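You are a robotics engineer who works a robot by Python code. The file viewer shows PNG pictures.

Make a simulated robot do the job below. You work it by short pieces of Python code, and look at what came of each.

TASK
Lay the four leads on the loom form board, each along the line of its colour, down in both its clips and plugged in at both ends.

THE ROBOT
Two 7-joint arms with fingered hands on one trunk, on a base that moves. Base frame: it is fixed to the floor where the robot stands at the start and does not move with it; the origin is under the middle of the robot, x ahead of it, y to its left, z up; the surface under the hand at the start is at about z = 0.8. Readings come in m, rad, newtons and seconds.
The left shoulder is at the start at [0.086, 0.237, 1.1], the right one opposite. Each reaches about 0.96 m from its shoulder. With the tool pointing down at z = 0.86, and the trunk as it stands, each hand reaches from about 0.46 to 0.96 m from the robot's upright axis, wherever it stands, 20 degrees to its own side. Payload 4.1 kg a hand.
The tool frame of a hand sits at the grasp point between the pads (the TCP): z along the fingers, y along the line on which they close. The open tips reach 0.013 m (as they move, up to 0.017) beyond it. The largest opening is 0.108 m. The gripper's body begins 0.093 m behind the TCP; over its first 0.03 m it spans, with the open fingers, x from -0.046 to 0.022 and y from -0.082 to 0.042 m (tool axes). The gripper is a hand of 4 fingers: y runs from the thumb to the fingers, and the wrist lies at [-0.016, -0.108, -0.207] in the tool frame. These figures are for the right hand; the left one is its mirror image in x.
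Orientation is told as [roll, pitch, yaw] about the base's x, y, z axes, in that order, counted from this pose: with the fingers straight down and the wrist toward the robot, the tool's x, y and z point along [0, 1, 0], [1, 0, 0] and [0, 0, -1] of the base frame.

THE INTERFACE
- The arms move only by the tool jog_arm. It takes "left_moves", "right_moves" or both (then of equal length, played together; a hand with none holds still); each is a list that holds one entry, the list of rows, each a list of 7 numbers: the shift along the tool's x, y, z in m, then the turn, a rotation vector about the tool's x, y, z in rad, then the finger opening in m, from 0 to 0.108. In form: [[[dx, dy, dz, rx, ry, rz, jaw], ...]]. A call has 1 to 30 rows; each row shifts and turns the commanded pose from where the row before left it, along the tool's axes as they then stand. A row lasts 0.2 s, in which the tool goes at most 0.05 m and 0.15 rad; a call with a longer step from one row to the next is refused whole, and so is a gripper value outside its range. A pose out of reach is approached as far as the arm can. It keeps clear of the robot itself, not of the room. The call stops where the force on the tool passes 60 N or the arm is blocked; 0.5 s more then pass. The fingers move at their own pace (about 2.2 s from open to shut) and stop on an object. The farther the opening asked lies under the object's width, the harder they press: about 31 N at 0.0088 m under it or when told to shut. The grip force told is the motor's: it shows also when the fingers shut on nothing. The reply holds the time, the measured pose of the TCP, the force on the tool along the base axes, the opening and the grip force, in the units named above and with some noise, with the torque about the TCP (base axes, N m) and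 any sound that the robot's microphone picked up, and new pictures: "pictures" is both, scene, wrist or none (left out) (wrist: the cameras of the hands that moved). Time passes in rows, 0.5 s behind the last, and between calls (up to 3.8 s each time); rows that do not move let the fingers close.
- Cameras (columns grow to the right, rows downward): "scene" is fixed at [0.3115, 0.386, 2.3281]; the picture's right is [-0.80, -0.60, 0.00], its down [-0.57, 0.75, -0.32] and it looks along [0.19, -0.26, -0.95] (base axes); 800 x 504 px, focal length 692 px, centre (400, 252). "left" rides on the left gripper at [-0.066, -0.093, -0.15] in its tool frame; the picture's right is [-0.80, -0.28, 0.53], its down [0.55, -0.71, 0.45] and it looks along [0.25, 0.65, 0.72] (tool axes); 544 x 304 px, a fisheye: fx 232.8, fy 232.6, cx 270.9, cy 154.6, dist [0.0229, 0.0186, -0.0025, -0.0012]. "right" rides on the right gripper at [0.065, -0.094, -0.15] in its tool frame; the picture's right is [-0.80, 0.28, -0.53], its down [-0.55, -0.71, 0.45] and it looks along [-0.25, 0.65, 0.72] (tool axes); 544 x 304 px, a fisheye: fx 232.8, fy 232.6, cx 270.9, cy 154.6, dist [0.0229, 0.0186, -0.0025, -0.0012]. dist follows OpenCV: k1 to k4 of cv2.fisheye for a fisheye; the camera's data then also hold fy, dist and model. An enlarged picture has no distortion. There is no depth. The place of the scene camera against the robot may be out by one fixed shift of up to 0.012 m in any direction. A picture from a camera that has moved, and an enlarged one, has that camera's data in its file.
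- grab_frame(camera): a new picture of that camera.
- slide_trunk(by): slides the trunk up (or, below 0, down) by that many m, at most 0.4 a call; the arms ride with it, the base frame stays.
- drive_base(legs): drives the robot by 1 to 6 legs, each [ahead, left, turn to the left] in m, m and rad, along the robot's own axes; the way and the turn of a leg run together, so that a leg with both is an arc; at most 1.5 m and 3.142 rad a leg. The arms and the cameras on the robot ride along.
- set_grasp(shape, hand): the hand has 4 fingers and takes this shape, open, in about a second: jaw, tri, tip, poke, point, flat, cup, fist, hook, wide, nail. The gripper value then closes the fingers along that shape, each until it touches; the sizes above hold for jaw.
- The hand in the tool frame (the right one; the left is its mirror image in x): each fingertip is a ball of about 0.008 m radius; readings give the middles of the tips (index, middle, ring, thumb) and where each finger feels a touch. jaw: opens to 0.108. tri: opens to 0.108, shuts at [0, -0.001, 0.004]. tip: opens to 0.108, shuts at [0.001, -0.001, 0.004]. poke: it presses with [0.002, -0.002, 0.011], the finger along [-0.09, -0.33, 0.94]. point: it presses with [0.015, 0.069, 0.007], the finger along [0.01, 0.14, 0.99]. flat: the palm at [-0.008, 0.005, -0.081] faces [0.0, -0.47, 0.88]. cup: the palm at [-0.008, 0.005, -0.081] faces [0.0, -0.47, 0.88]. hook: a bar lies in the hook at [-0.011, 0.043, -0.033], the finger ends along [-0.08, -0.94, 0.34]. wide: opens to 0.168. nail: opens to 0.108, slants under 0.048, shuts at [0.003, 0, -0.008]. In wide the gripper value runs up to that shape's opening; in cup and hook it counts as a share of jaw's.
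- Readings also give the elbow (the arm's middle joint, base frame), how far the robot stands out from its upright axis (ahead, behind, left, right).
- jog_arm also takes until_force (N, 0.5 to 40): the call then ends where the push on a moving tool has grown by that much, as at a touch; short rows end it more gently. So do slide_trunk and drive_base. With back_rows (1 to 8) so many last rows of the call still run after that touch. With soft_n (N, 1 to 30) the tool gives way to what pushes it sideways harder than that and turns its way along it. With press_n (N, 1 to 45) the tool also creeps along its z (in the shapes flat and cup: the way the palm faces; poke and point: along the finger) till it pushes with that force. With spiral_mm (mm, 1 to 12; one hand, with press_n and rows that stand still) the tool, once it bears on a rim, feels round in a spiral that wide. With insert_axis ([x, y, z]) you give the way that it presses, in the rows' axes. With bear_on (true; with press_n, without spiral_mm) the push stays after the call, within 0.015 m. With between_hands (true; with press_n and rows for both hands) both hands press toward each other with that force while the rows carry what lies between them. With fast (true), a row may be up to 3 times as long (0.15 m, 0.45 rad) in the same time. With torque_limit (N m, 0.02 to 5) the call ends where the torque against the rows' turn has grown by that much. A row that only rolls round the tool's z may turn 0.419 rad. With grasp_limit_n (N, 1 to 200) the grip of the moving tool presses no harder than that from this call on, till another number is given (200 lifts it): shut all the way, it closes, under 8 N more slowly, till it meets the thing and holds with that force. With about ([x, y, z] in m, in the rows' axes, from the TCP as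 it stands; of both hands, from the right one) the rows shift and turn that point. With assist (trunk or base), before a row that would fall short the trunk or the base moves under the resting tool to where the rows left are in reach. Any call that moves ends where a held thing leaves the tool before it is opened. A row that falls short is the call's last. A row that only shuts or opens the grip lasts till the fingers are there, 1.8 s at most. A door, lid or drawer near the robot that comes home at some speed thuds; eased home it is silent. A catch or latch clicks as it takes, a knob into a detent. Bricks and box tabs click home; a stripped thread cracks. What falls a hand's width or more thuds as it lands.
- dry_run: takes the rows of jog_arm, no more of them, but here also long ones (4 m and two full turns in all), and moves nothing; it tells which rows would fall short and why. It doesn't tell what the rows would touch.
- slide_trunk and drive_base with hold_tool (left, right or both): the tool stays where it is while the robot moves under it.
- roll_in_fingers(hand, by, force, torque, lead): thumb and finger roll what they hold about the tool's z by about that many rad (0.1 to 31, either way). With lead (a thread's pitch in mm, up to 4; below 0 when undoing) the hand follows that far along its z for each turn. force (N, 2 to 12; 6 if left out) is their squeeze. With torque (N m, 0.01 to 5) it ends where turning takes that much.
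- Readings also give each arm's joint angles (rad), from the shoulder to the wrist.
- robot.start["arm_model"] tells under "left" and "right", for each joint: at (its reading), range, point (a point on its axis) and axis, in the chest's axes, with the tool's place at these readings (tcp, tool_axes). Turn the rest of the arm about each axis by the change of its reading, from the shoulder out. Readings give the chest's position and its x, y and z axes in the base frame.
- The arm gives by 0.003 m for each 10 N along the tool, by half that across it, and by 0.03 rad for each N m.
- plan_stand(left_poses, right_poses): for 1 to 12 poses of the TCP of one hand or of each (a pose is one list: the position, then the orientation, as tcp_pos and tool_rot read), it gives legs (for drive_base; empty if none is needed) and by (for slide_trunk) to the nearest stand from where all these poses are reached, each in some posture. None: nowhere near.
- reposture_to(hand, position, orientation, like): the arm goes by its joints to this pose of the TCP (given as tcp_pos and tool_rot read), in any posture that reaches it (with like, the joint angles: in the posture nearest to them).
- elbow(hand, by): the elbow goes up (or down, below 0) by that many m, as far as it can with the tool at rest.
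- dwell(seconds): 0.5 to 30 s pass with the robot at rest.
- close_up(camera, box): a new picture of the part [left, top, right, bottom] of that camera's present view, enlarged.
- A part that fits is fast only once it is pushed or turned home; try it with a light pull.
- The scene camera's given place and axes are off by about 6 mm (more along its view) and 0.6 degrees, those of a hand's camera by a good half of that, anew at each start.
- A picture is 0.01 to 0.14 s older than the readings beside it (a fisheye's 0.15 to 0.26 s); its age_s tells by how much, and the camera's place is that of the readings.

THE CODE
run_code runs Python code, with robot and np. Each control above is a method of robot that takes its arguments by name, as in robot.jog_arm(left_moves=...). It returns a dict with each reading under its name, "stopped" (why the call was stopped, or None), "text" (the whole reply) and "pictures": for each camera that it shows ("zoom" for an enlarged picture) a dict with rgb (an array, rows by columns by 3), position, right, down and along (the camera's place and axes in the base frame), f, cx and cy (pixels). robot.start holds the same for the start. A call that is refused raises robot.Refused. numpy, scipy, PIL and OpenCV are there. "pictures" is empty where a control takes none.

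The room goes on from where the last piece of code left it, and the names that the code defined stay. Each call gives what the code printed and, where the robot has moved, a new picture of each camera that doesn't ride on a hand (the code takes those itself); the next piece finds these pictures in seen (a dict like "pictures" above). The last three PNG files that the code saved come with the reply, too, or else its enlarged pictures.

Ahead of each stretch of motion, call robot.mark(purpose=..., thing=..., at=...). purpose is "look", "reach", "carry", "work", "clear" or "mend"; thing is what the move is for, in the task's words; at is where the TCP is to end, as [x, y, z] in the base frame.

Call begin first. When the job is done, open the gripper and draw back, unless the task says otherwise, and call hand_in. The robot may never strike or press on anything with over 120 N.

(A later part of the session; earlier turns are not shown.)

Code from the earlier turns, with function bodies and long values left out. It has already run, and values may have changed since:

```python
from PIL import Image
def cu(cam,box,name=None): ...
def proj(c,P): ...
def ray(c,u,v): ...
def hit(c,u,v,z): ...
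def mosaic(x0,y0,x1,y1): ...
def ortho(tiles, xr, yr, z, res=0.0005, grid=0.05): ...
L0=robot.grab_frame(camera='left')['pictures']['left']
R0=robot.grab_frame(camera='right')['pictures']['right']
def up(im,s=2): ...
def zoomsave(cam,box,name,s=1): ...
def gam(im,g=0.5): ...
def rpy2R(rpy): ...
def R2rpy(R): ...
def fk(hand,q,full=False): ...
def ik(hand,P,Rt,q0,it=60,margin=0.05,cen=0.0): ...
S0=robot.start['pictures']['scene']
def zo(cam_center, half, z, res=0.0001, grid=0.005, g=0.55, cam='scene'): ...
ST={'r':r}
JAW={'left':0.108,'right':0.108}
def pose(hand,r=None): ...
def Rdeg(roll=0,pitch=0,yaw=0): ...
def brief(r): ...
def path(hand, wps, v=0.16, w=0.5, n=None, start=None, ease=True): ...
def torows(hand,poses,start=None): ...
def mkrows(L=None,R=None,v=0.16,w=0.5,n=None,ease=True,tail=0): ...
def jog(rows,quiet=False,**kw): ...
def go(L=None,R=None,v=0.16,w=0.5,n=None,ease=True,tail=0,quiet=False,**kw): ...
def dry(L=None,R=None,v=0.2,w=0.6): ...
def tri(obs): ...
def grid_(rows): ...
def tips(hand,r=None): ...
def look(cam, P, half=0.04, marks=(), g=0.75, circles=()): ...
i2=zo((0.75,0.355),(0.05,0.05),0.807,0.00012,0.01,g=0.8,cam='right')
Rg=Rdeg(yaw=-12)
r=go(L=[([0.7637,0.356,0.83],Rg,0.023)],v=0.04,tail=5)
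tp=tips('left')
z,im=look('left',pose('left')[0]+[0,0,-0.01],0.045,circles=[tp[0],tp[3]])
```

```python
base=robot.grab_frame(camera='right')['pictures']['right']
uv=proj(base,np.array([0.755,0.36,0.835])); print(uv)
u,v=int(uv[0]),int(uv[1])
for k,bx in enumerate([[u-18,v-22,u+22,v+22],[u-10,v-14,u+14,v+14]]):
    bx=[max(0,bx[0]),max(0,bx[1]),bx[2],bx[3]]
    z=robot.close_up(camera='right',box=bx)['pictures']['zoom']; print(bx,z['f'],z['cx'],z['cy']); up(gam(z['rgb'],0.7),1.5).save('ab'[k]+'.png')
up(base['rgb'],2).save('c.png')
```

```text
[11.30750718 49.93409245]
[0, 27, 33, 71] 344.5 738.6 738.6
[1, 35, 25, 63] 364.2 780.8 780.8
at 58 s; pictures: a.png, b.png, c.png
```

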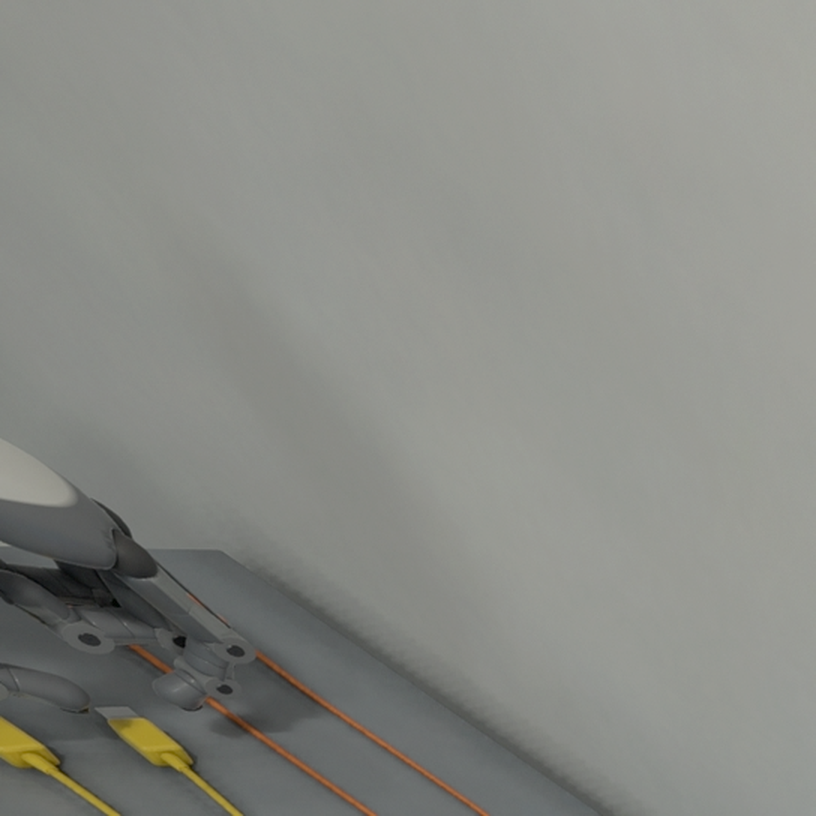

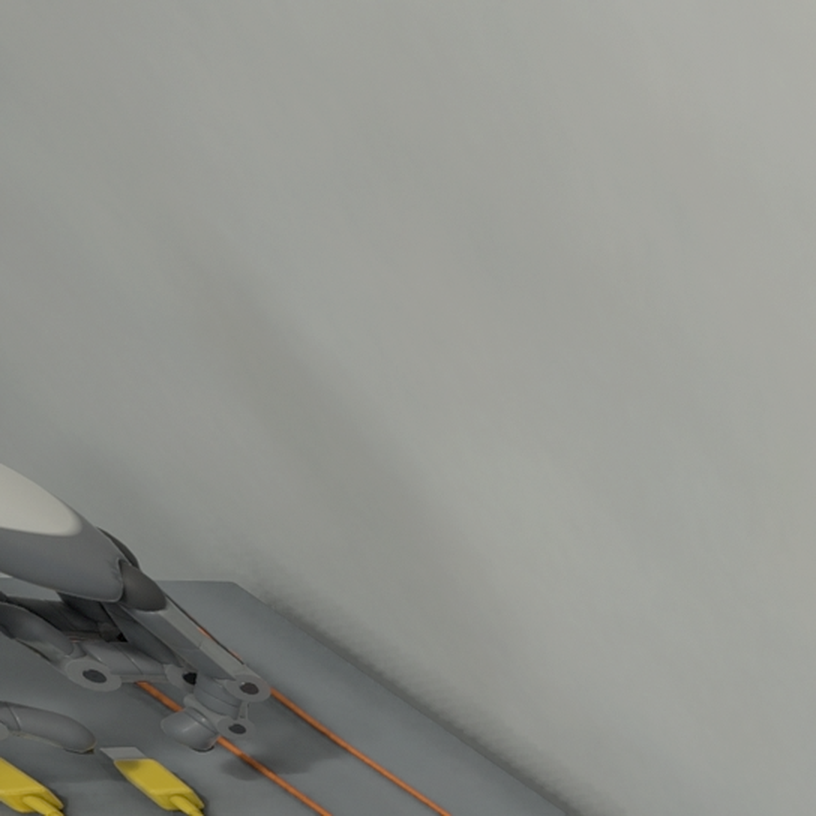

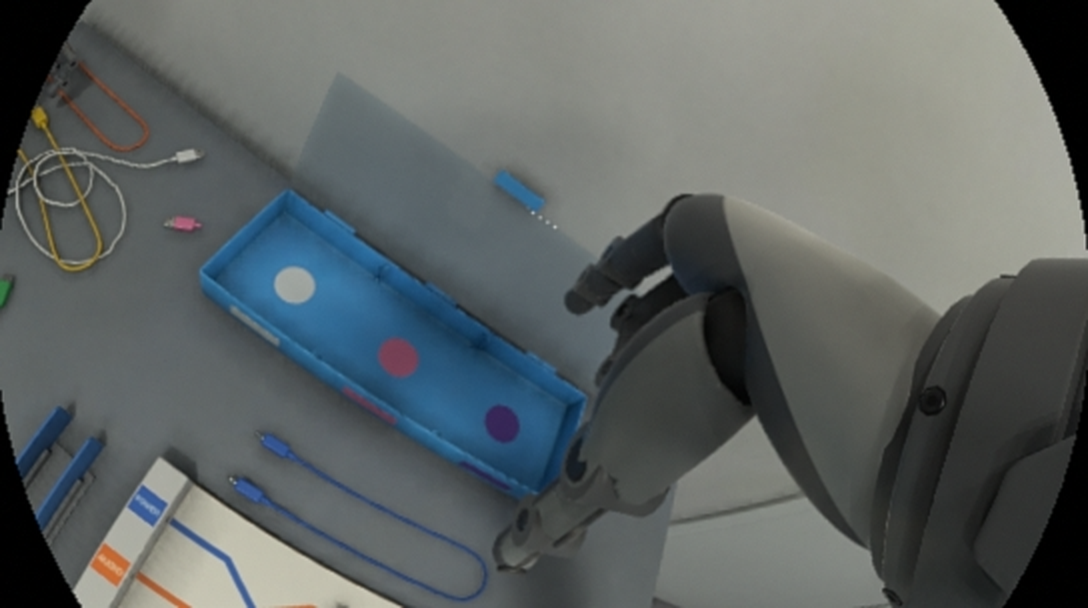

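```python
r=robot.set_grasp(shape='tip',hand='left'); ST['r']=r; JAW['left']=0.104
robot.mark(purpose='reach',thing='yellow lead plug',at=[0.7632,0.356,0.8145])
r=jog({'left':[[0,0,0,0,0,0,0.024]]},quiet=True); print(r['left_gripper_width'])
r=go(L=[([0.7632,0.3555,0.8148],Rg,0.024)],v=0.025,tail=1)
print(r['left_fingertips']); tp=tips('left'); print(tp[[0,3]],tp[[0,3]].mean(0))
z,im=look('left',pose('left')[0]+[0,0,-0.005],0.045,circles=[tp[0],tp[3]]); up(im,1.5).save('a.png')
```

```text
0.0246
t=64.9 stopped=None
 l p=[0.7626 0.3544 0.8156] rpy=[  0.3   0.2 -12.1] F=[0.3, -0.3, 0.1] w=0.0250 g=0.1 q=[ 0.8   0.92 -0.64  1.55  0.93 -1.14  0.41]
 r p=[ 0.6598 -0.2311  1.0997] rpy=[0.1 0.1 0. ] F=[0.1, 0.3, -0.7] w=0.1000 g=0.1 q=[ 1.42  1.12 -0.75  1.61 -1.89  1.6  -2.42]
  * left joints allow a turn about the tool's z of: [1.222, -2.269]
[[0.0005, 0.0193, 0.0039], [0.009, -0.0046, -0.0519], [0.0271, -0.0085, -0.0609], [0.0014, -0.0211, 0.0027]]
[[0.78156183 0.35085016 0.81162538]
 [0.74225944 0.36022384 0.81299146]] [0.76191063 0.355537   0.81230842]
at 65 s; pictures: scene, a.png
```

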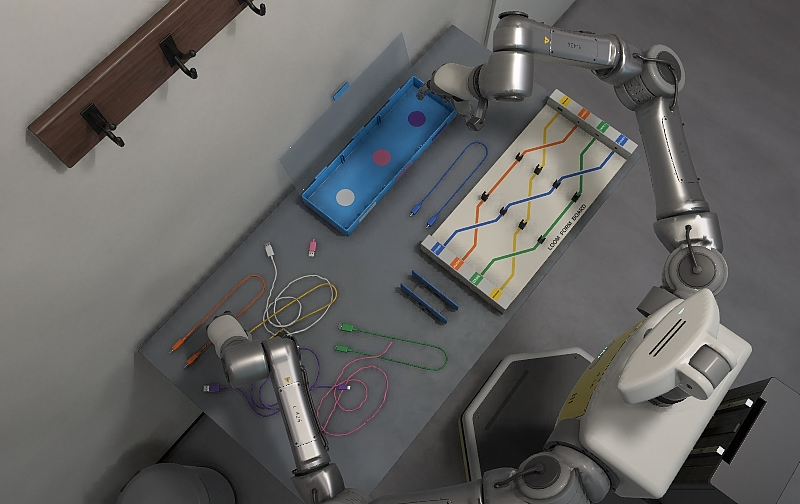

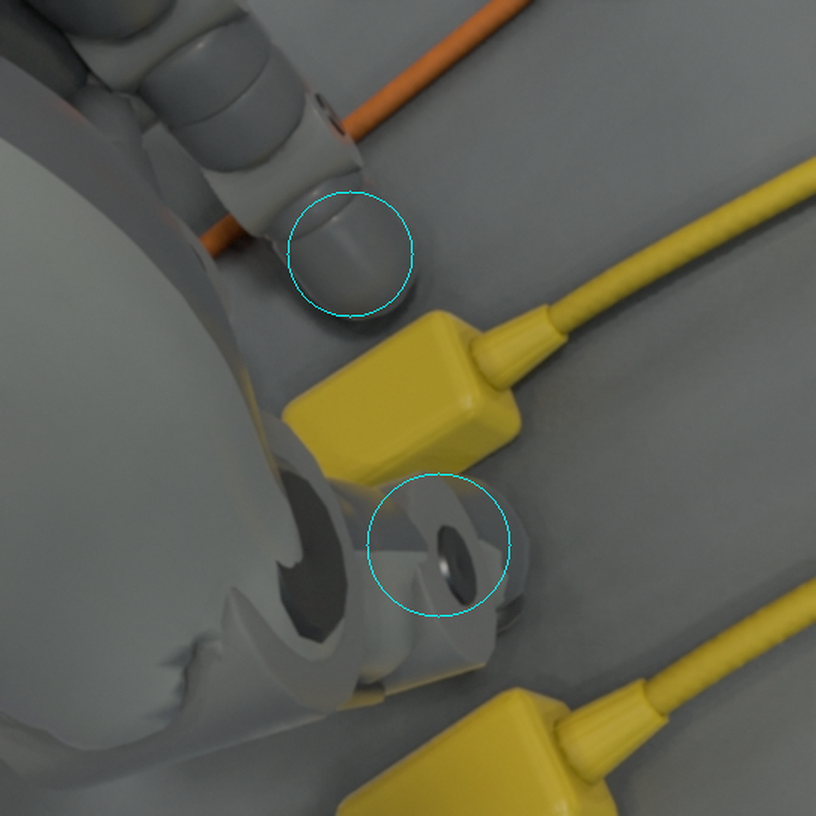

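```python
p,R=pose('left'); d=R.T@np.array([0.0008,0.0004,-0.0022])
r=jog({'left':[[*d,0,0,0,0.024],[0,0,0,0,0,0,0.024],[0,0,0,0,0,0,0.0]]+[[0,0,0,0,0,0,0.0]]*4},grasp_limit_n=20)
print(r['left_fingertips'],r.get('left_mean force'))
z,im=look('left',pose('left')[0]+[0,0,-0.005],0.045); up(im,1.5).save('a.png')
```

```text
t=70.0 stopped=None
 l p=[0.7633 0.3553 0.8126] rpy=[  0.3   0.1 -12.1] F=[0.9, -0.1, 0.7] w=0.0119 g=19.9 q=[ 0.8   0.92 -0.64  1.54  0.93 -1.14  0.41]
 r p=[ 0.6598 -0.2311  1.0997] rpy=[0.1 0.1 0. ] F=[0.5, -0.2, -0.5] w=0.1000 g=0.1 q=[ 1.42  1.12 -0.75  1.61 -1.89  1.6  -2.42]
  * left_touch: [[-0.0015, 0.0092, 0.0037], -, -, [-0.001, -0.0058, 0.0028]]
  * left joints allow a turn about the tool's z of: [1.222, -2.269]
[[-0.0009, 0.0131, 0.0038], [0.0087, -0.0022, -0.0636], [0.0276, -0.004, -0.0713], [-0.0007, -0.012, 0.0019]] [0.15, 0.04, 0.72]
at 70 s; pictures: scene, a.png
```

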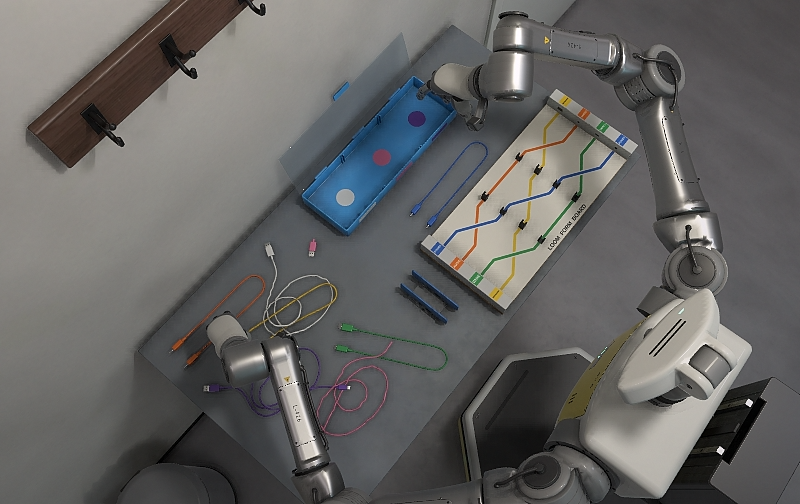

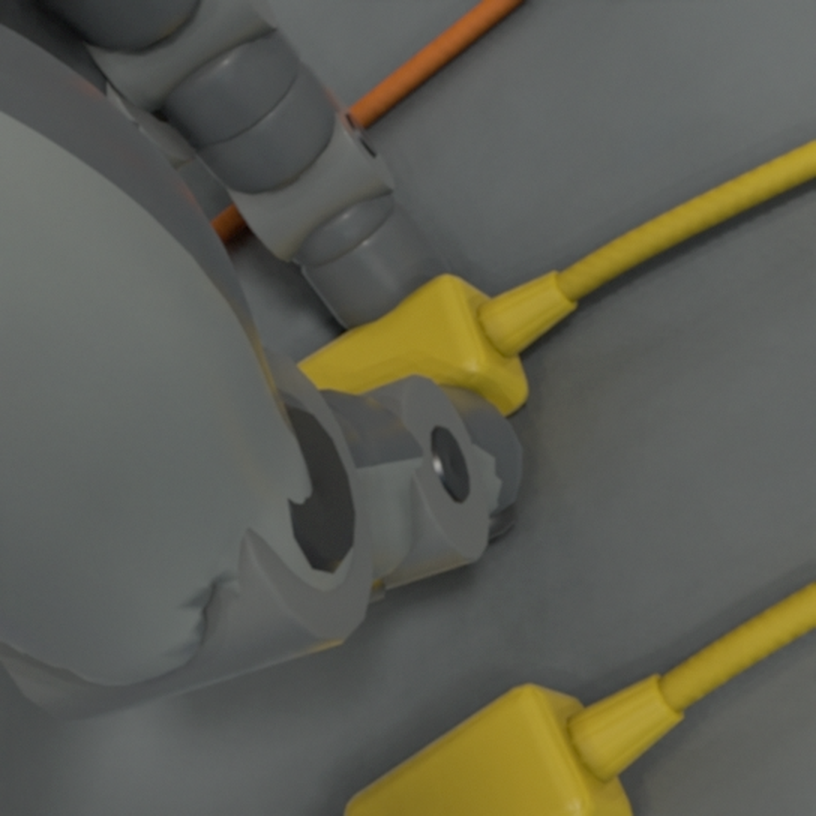

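```python
robot.mark(purpose='carry',thing='yellow lead',at=[0.765,0.375,0.96])
r=go(L=[([0.765,0.363,0.84],None,0.0),([0.765,0.375,0.96],None,0.0)],v=0.07)
z,im=look('left',[0.73,0.27,0.81],0.13); up(im,1.6).save('a.png')
z,im=look('scene',[0.76,0.27,0.82],0.13); up(im,1.3).save('b.png')
z,im=look('right',[0.73,0.23,0.83],0.09); up(im,1.5).save('c.png')
```

```text
t=73.3 stopped=None
 l p=[0.766  0.3746 0.9597] rpy=[  0.3   0.1 -12.1] F=[-0.1, -0.6, 0.7] w=0.0121 g=20.0 q=[ 1.01  1.03 -0.58  1.55  1.12 -1.34  0.37]
 r p=[ 0.6599 -0.231   1.0997] rpy=[0.1 0.1 0. ] F=[0.5, 0.0, -0.1] w=0.1000 g=0.1 q=[ 1.42  1.12 -0.75  1.61 -1.88  1.61 -2.42]
  * left_touch: [[-0.0014, 0.0086, 0.0046], -, -, [-0.0013, -0.0063, 0.0031]]
  * left joints allow a turn about the tool's z of: [1.222, -2.443]
at 75 s; pictures: scene, a.png, b.png, c.png
```

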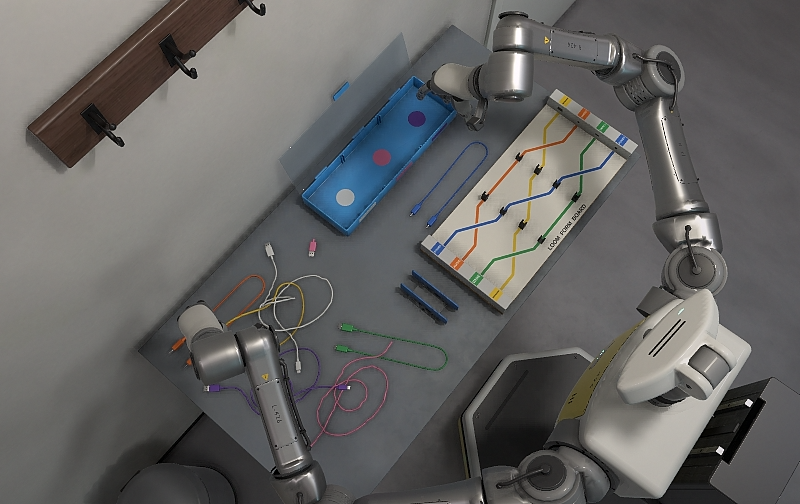

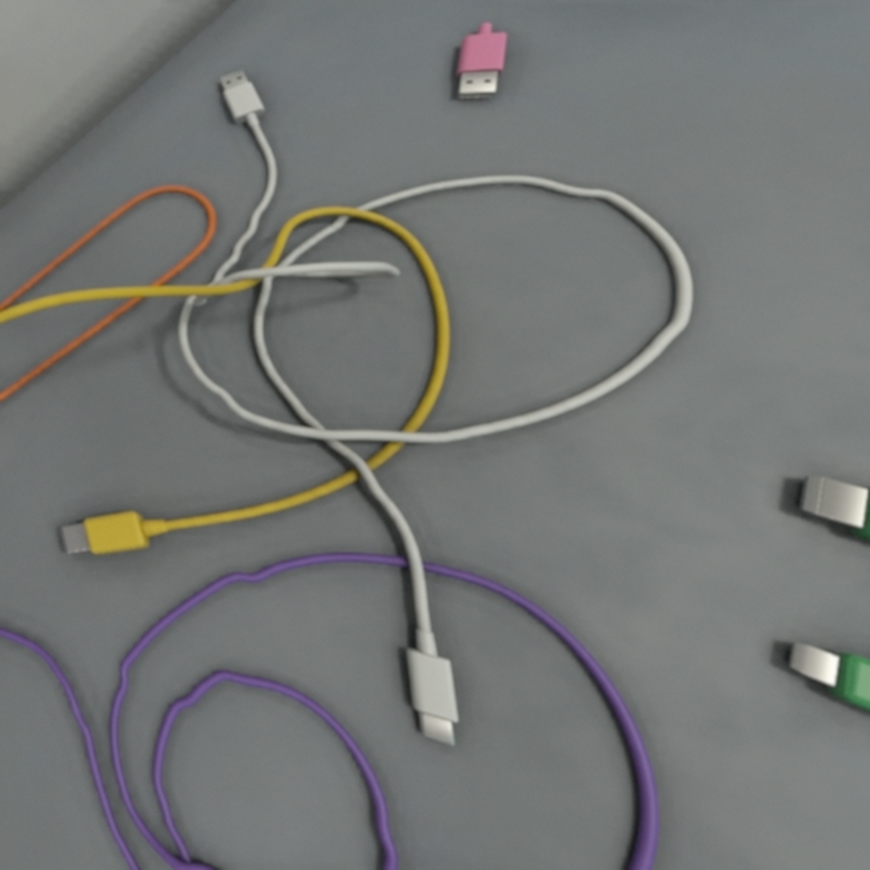

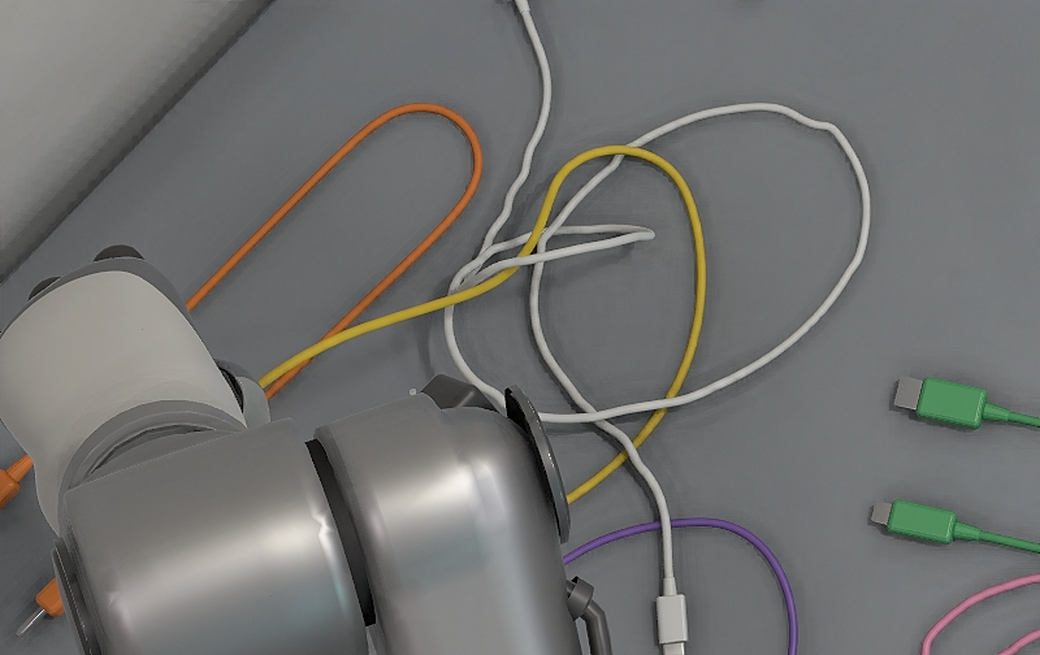

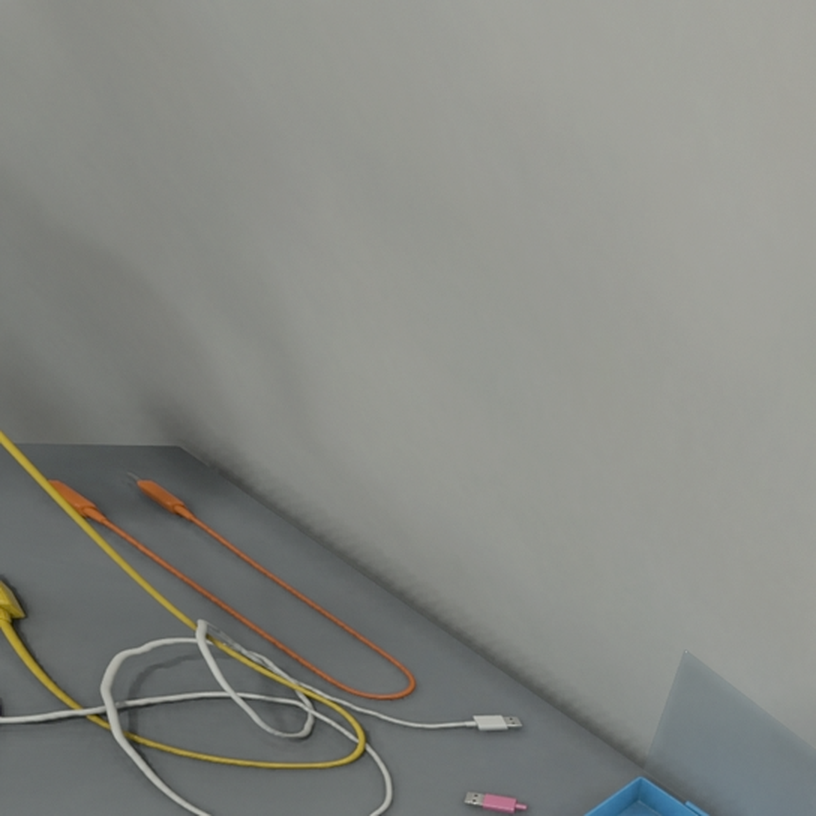

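```python
robot.mark(purpose='carry',thing='yellow lead',at=[0.715,0.28,1.10])
r=go(L=[([0.745,0.335,1.03],None,0.0),([0.715,0.28,1.10],None,0.0)],v=0.06)
z,im=look('left',[0.71,0.28,0.82],0.13); up(im,1.6).save('a.png')
z,im=look('scene',[0.74,0.27,0.82],0.15); up(im,1.3).save('b.png')
z,im=look('right',[0.72,0.21,0.83],0.07); up(im,1.5).save('c.png')
```

```text
t=78.8 stopped=None
 l p=[0.7146 0.2814 1.1012] rpy=[  0.3   0.2 -12.1] F=[-0.1, -1.1, -0.2] w=0.0128 g=20.0 q=[ 1.25  1.02 -0.57  1.74  1.21 -1.63  0.62]
 r p=[ 0.6599 -0.2312  1.0997] rpy=[0.1 0.1 0. ] F=[0.3, 0.8, 0.2] w=0.1000 g=0.1 q=[ 1.42  1.12 -0.75  1.61 -1.88  1.61 -2.42]
  * left_touch: [[-0.0012, 0.0089, 0.0034], -, -, [-0.0006, -0.0073, 0.003]]
  * left joints allow a turn about the tool's z of: [1.745, -2.443]
at 81 s; pictures: scene, a.png, b.png, c.png
```

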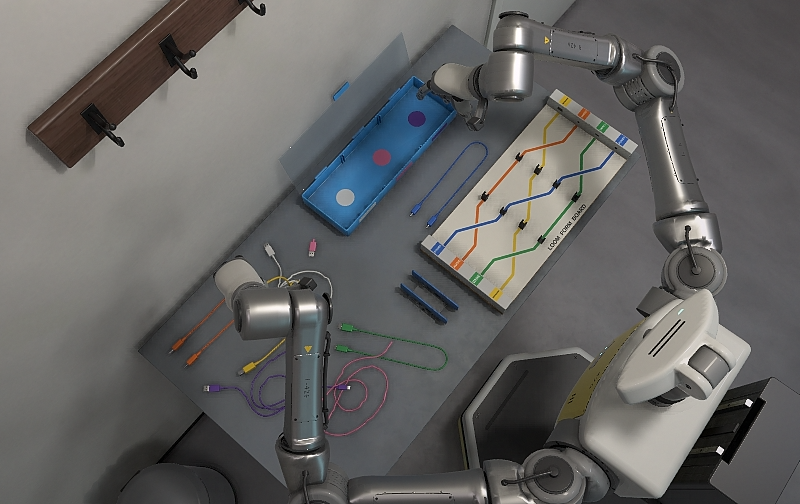

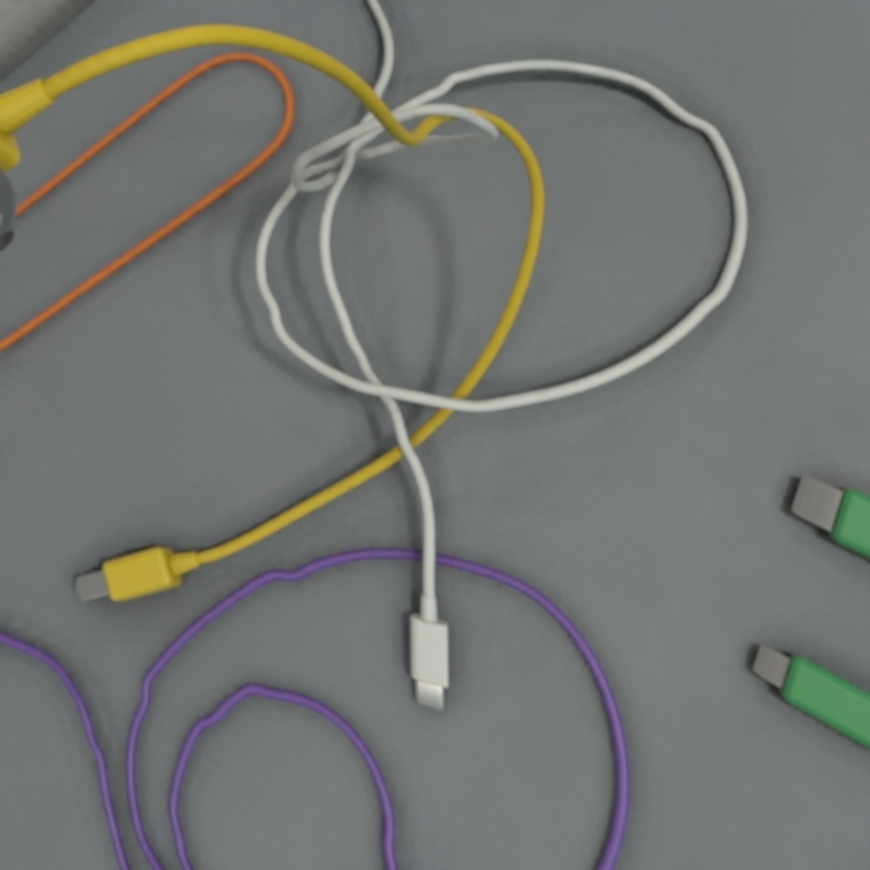

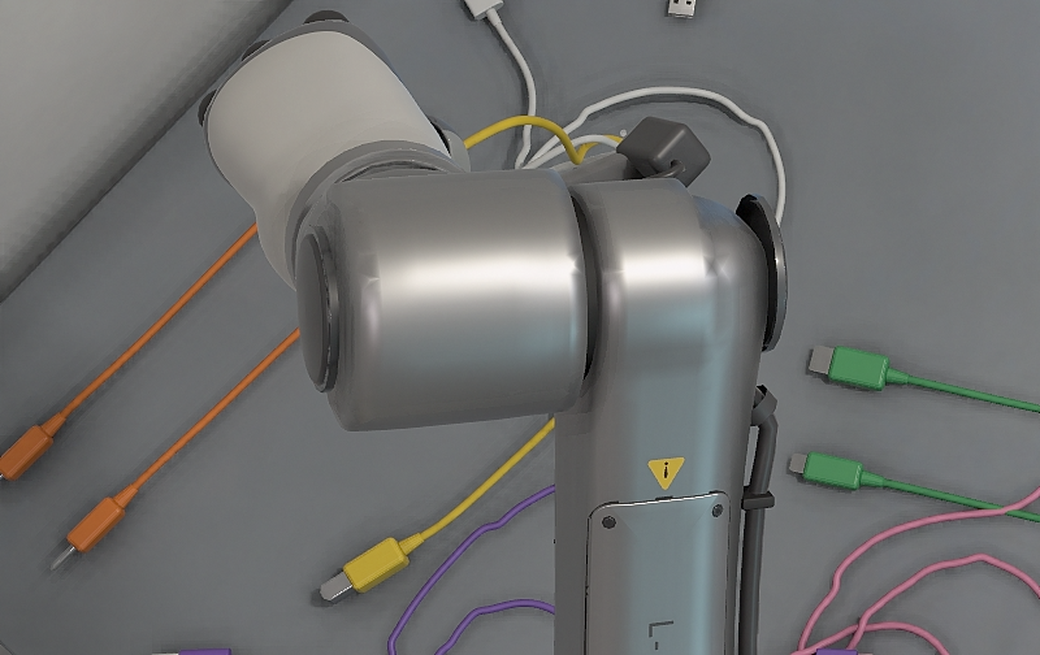

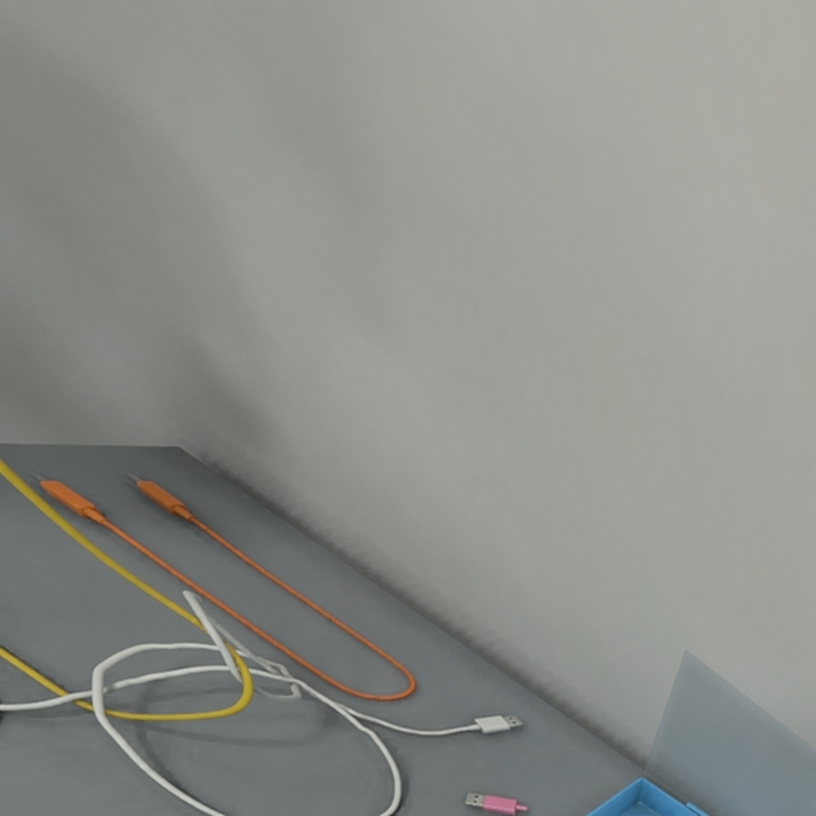

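```python
for uv in [(112,140),(185,72),(258,10),(30,128),(70,165)]:
    d=ray(S0,*uv); 
    for xw in(0.85,0.915): print(uv,(S0['position']+d*(xw+0.013-S0['position'][0])/d[0]-[0.013,0,0]).round(3),end=' ')
    print()
robot.mark(purpose='carry',thing='yellow lead',at=[0.765,0.27,1.19])
r=go(L=[([0.765,0.27,1.19],None,0.0)],v=0.05)
z,im=look('left',[0.72,0.28,0.83],0.13); up(im,1.6).save('a.png')
z,im=look('scene',[0.74,0.27,0.82],0.15); up(im,1.3).save('b.png')
z=robot.close_up(camera='right',box=[12,40,75,120])['pictures']['zoom']; up(gam(z['rgb'],0.75),1.5).save('c.png')
```

```text
(112, 140) [0.85  0.273 1.529] (112, 140) [0.915 0.26  1.435] 
(185, 72) [0.85  0.139 1.521] (185, 72) [0.915 0.11  1.426] 
(258, 10) [ 0.85  -0.005  1.502] (258, 10) [ 0.915 -0.051  1.405] 
(30, 128) [0.85  0.334 1.649] (30, 128) [0.915 0.328 1.569] 
(70, 165) [0.85  0.333 1.553] (70, 165) [0.915 0.327 1.462] 
t=83.7 stopped=None
 l p=[0.7641 0.269  1.1898] rpy=[  0.   -0.1 -12.2] F=[0.5, 0.5, -0.6] w=0.0124 g=19.9 q=[ 1.51  0.9  -0.62  1.36  1.21 -1.68  0.46]
 r p=[ 0.6598 -0.2315  1.0996] rpy=[0.1 0.1 0. ] F=[-0.3, -0.4, -0.7] w=0.1000 g=0.1 q=[ 1.42  1.12 -0.75  1.61 -1.88  1.61 -2.42]
  * left_touch: [[-0.0006, 0.008, 0.0038], -, -, [-0.001, -0.0068, 0.0029]]
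  * left joints allow a turn about the tool's z of: [1.047, -1.92]
at 85 s; pictures: scene, a.png, b.png, c.png
```

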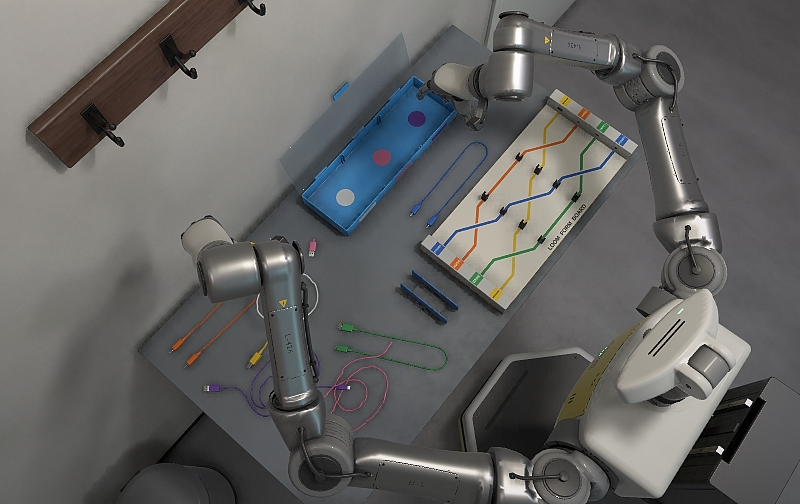

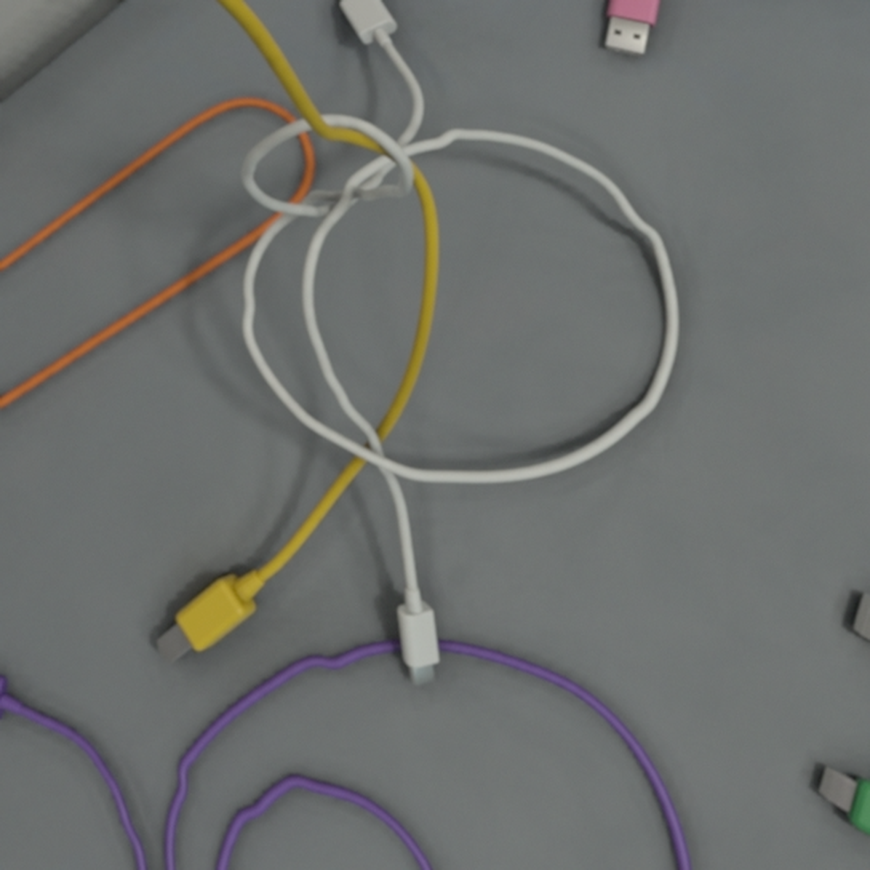

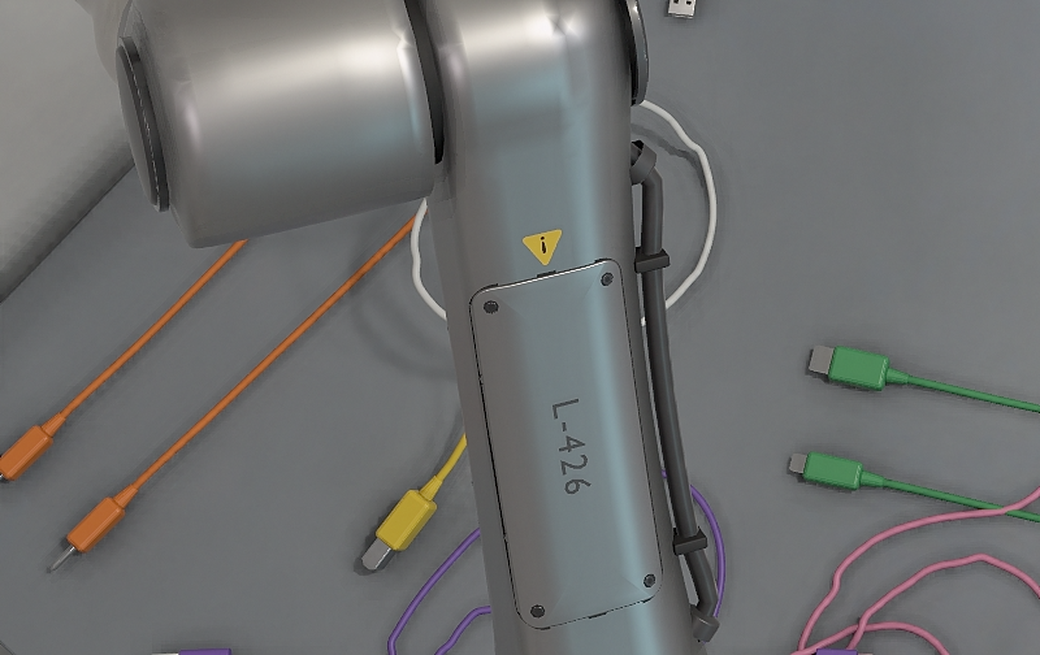

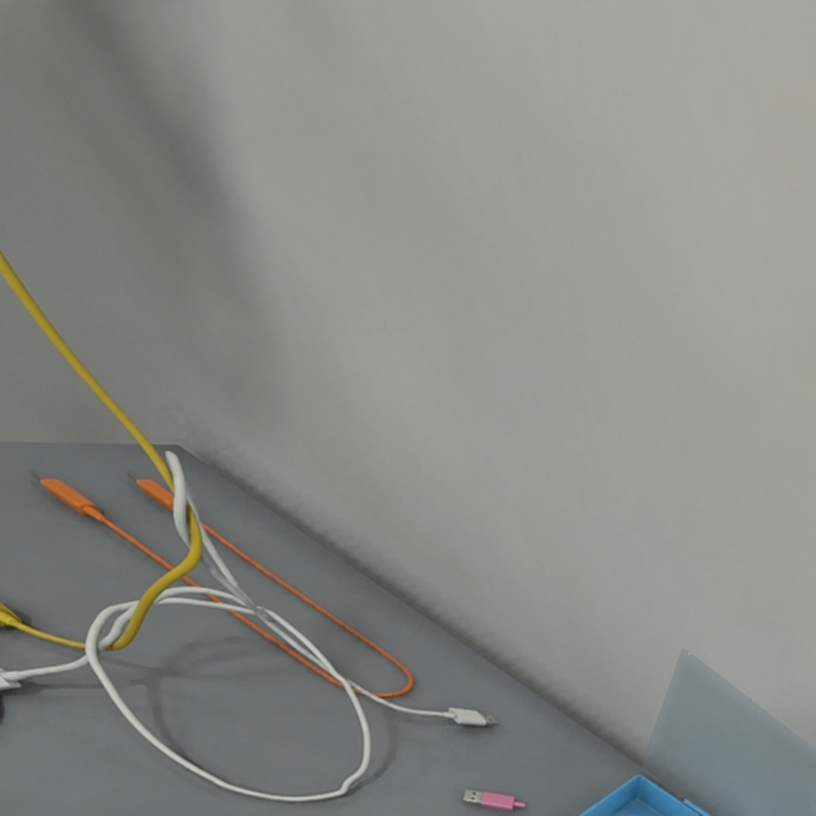

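```python
zl,im=look('left',[0.72,0.28,0.83],0.13)
zr=robot.close_up(camera='right',box=[12,40,75,120])['pictures']['zoom']
for n,a,b in [('ring top',(320,122),(172,455)),('wrap',(385,150),(192,535)),('hook',(380,460),(100,655)),('base',(335,200),(255,610)),('usb relief',(380,35),(452,714)),('B relief',(260,575),(20,626)),('small relief',(413,595),(15,678))]:
    print(n,tri([(zl,a[0]/1.6,a[1]/1.6),(zr,b[0]/1.5,b[1]/1.5)]))
z,im=look('left',[0.755,0.255,0.88],0.05); up(im,1.6).save('a.png')
z,im=look('left',[0.69,0.29,0.82],0.07); up(im,1.6).save('b.png')
z=robot.close_up(camera='right',box=[10,55,50,100])['pictures']['zoom']; up(gam(z['rgb'],0.75)[250:,:300],3).save('c.png')
```

```text
ring top (array([0.76457717, 0.21510422, 0.98873481]), [0.0032840173356616788, 0.0032840173356615786])
wrap (array([0.75324267, 0.20748628, 0.95656141]), [0.0001656689624708455, 0.00016566896247090864])
hook (array([0.71083981, 0.27977532, 0.83486287]), [0.0009807407916097508, 0.0009807407916097646])
base (array([0.7693207 , 0.22835597, 0.88998895]), [0.0012865984612956698, 0.0012865984612958634])
usb relief (array([0.82531788, 0.16734178, 0.81511246]), [0.002290645327530978, 0.002290645327530876])
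B relief (array([0.7111161 , 0.34530671, 0.8048123 ]), [0.002555221109927721, 0.002555221109927433])
small relief (array([0.67929398, 0.30322754, 0.8105888 ]), [0.001996965859858352, 0.001996965859858255])
at 89 s; pictures: a.png, b.png, c.png
```

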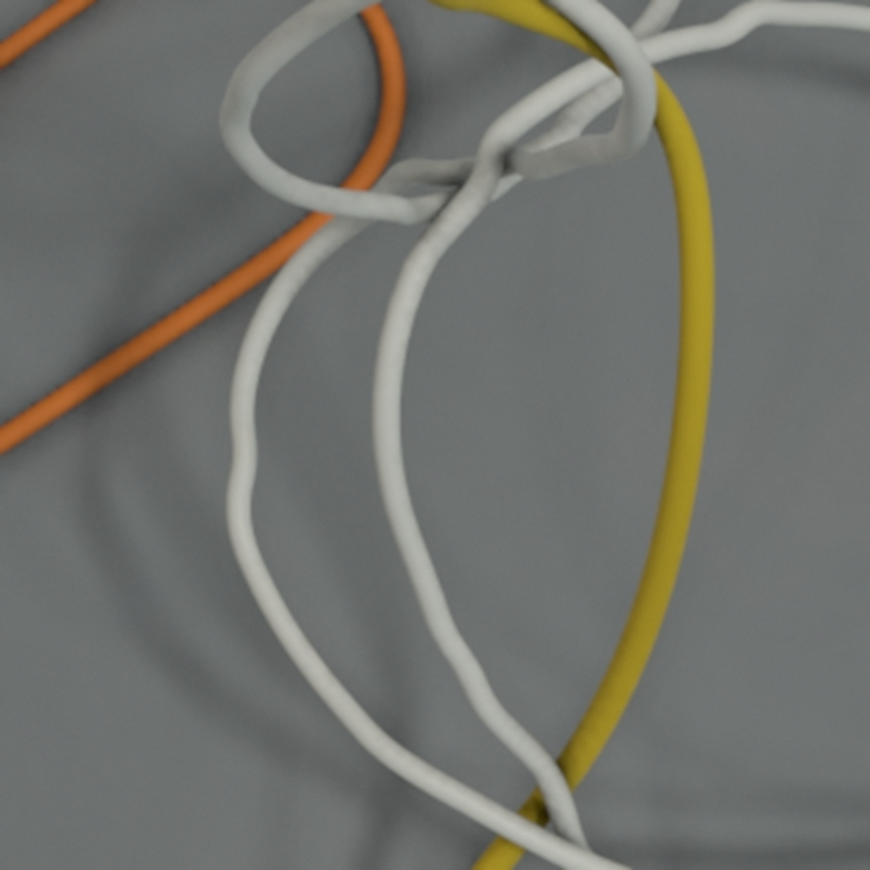

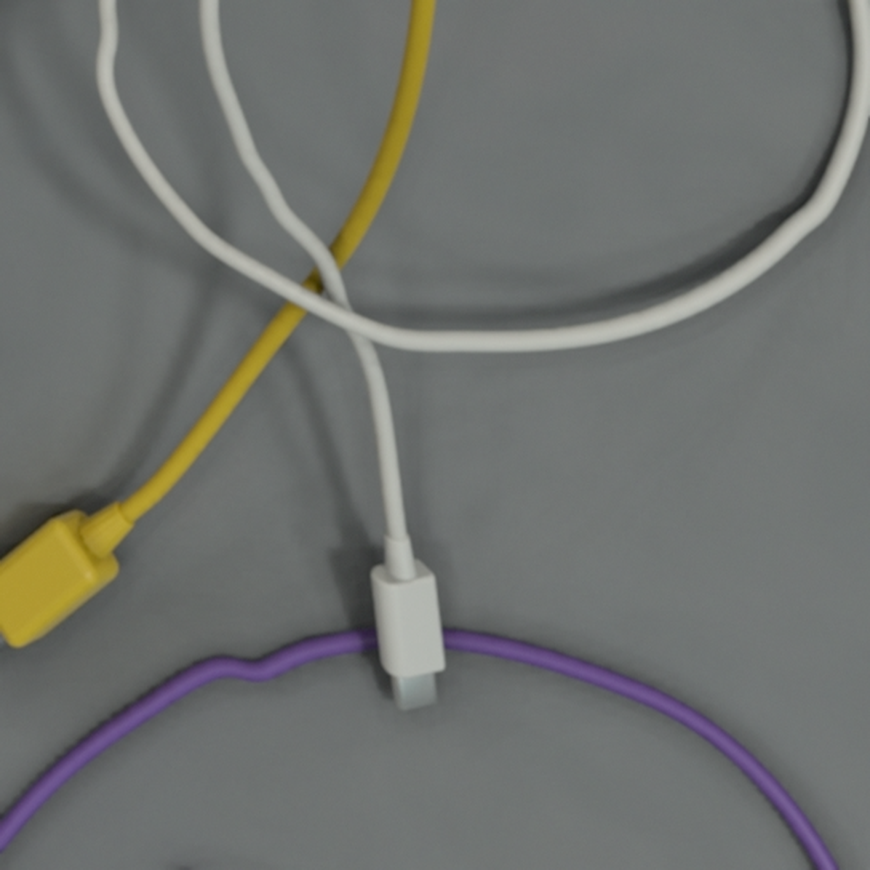

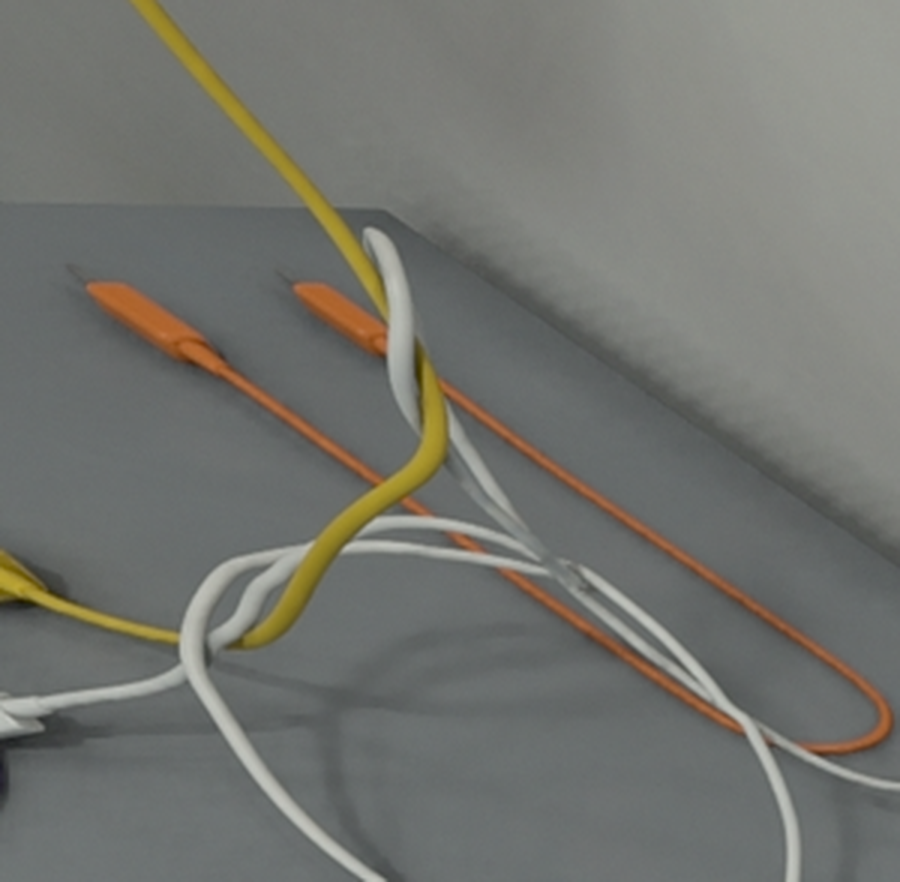

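```python
Rs=Rdeg(roll=62)
dry(R=[([0.755,0.125,1.015],Rs,0.05),([0.76,0.225,1.0],Rs,0.05),([0.755,0.25,0.87],Rs,0.0)])
for n,a,b in [('yel above',(270,50),(90,395)),('yel at top',(322,128),(160,470))]:
    print(n,tri([(zl,a[0]/1.6,a[1]/1.6),(zr,b[0]/1.5,b[1]/1.5)]))
```

```text
every row is in reach
right fingertips at the last pose, as now bent (base frame): [[0.814, 0.252, 0.868], [0.75, 0.2, 0.885], [0.746, 0.184, 0.874], [0.692, 0.248, 0.863]]
yel above (array([0.76430226, 0.21544841, 1.01455911]), [0.01109603019676118, 0.01109603019676128])
yel at top (array([0.76153021, 0.21679618, 0.98135527]), [0.00038875463234059254, 0.000388754632340653])
at 91 s; pictures: scene
```

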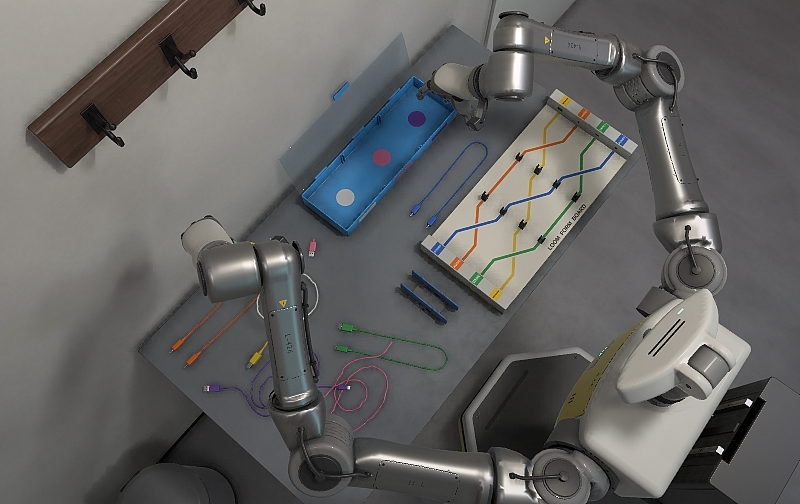

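```python
robot.mark(purpose='mend',thing='white cable caught on the yellow lead',at=[0.755,0.225,1.0])
r=robot.set_grasp(shape='tip',hand='right'); ST['r']=r; JAW['right']=0.104
r=go(R=[([0.752,0.15,1.015],Rs,0.05)],v=0.18,tail=1)
zl,im=look('left',[0.76,0.21,0.99],0.07); up(im,1.5).save('a.png')
zr,im=look('right',[0.76,0.22,0.98],0.09); up(im,1.5).save('b.png')
zr2,im=look('right',[0.73,0.26,0.86],0.12); up(im,1.5).save('c.png')
```

```text
t=96.7 stopped=None
 l p=[0.7659 0.2709 1.1899] rpy=[ -0.1  -0.2 -12.2] F=[0.5, 0.0, -1.4] w=0.0125 g=19.9 q=[ 1.5   0.9  -0.62  1.38  1.21 -1.67  0.47]
 r p=[0.7492 0.1487 1.0157] rpy=[61.8 -0.2  0. ] F=[-0.2, -0.2, -0.3] w=0.0491 g=0.0 q=[ 1.16  0.4  -0.64  1.27 -2.06  0.77 -1.95]
  * left_touch: [[-0.0008, 0.0078, 0.0029], -, -, [-0.0011, -0.0068, 0.0024]]
  * right joints allow a turn about the tool's z of: [1.745, -0.349]
at 97 s; pictures: scene, a.png, b.png, c.png
```

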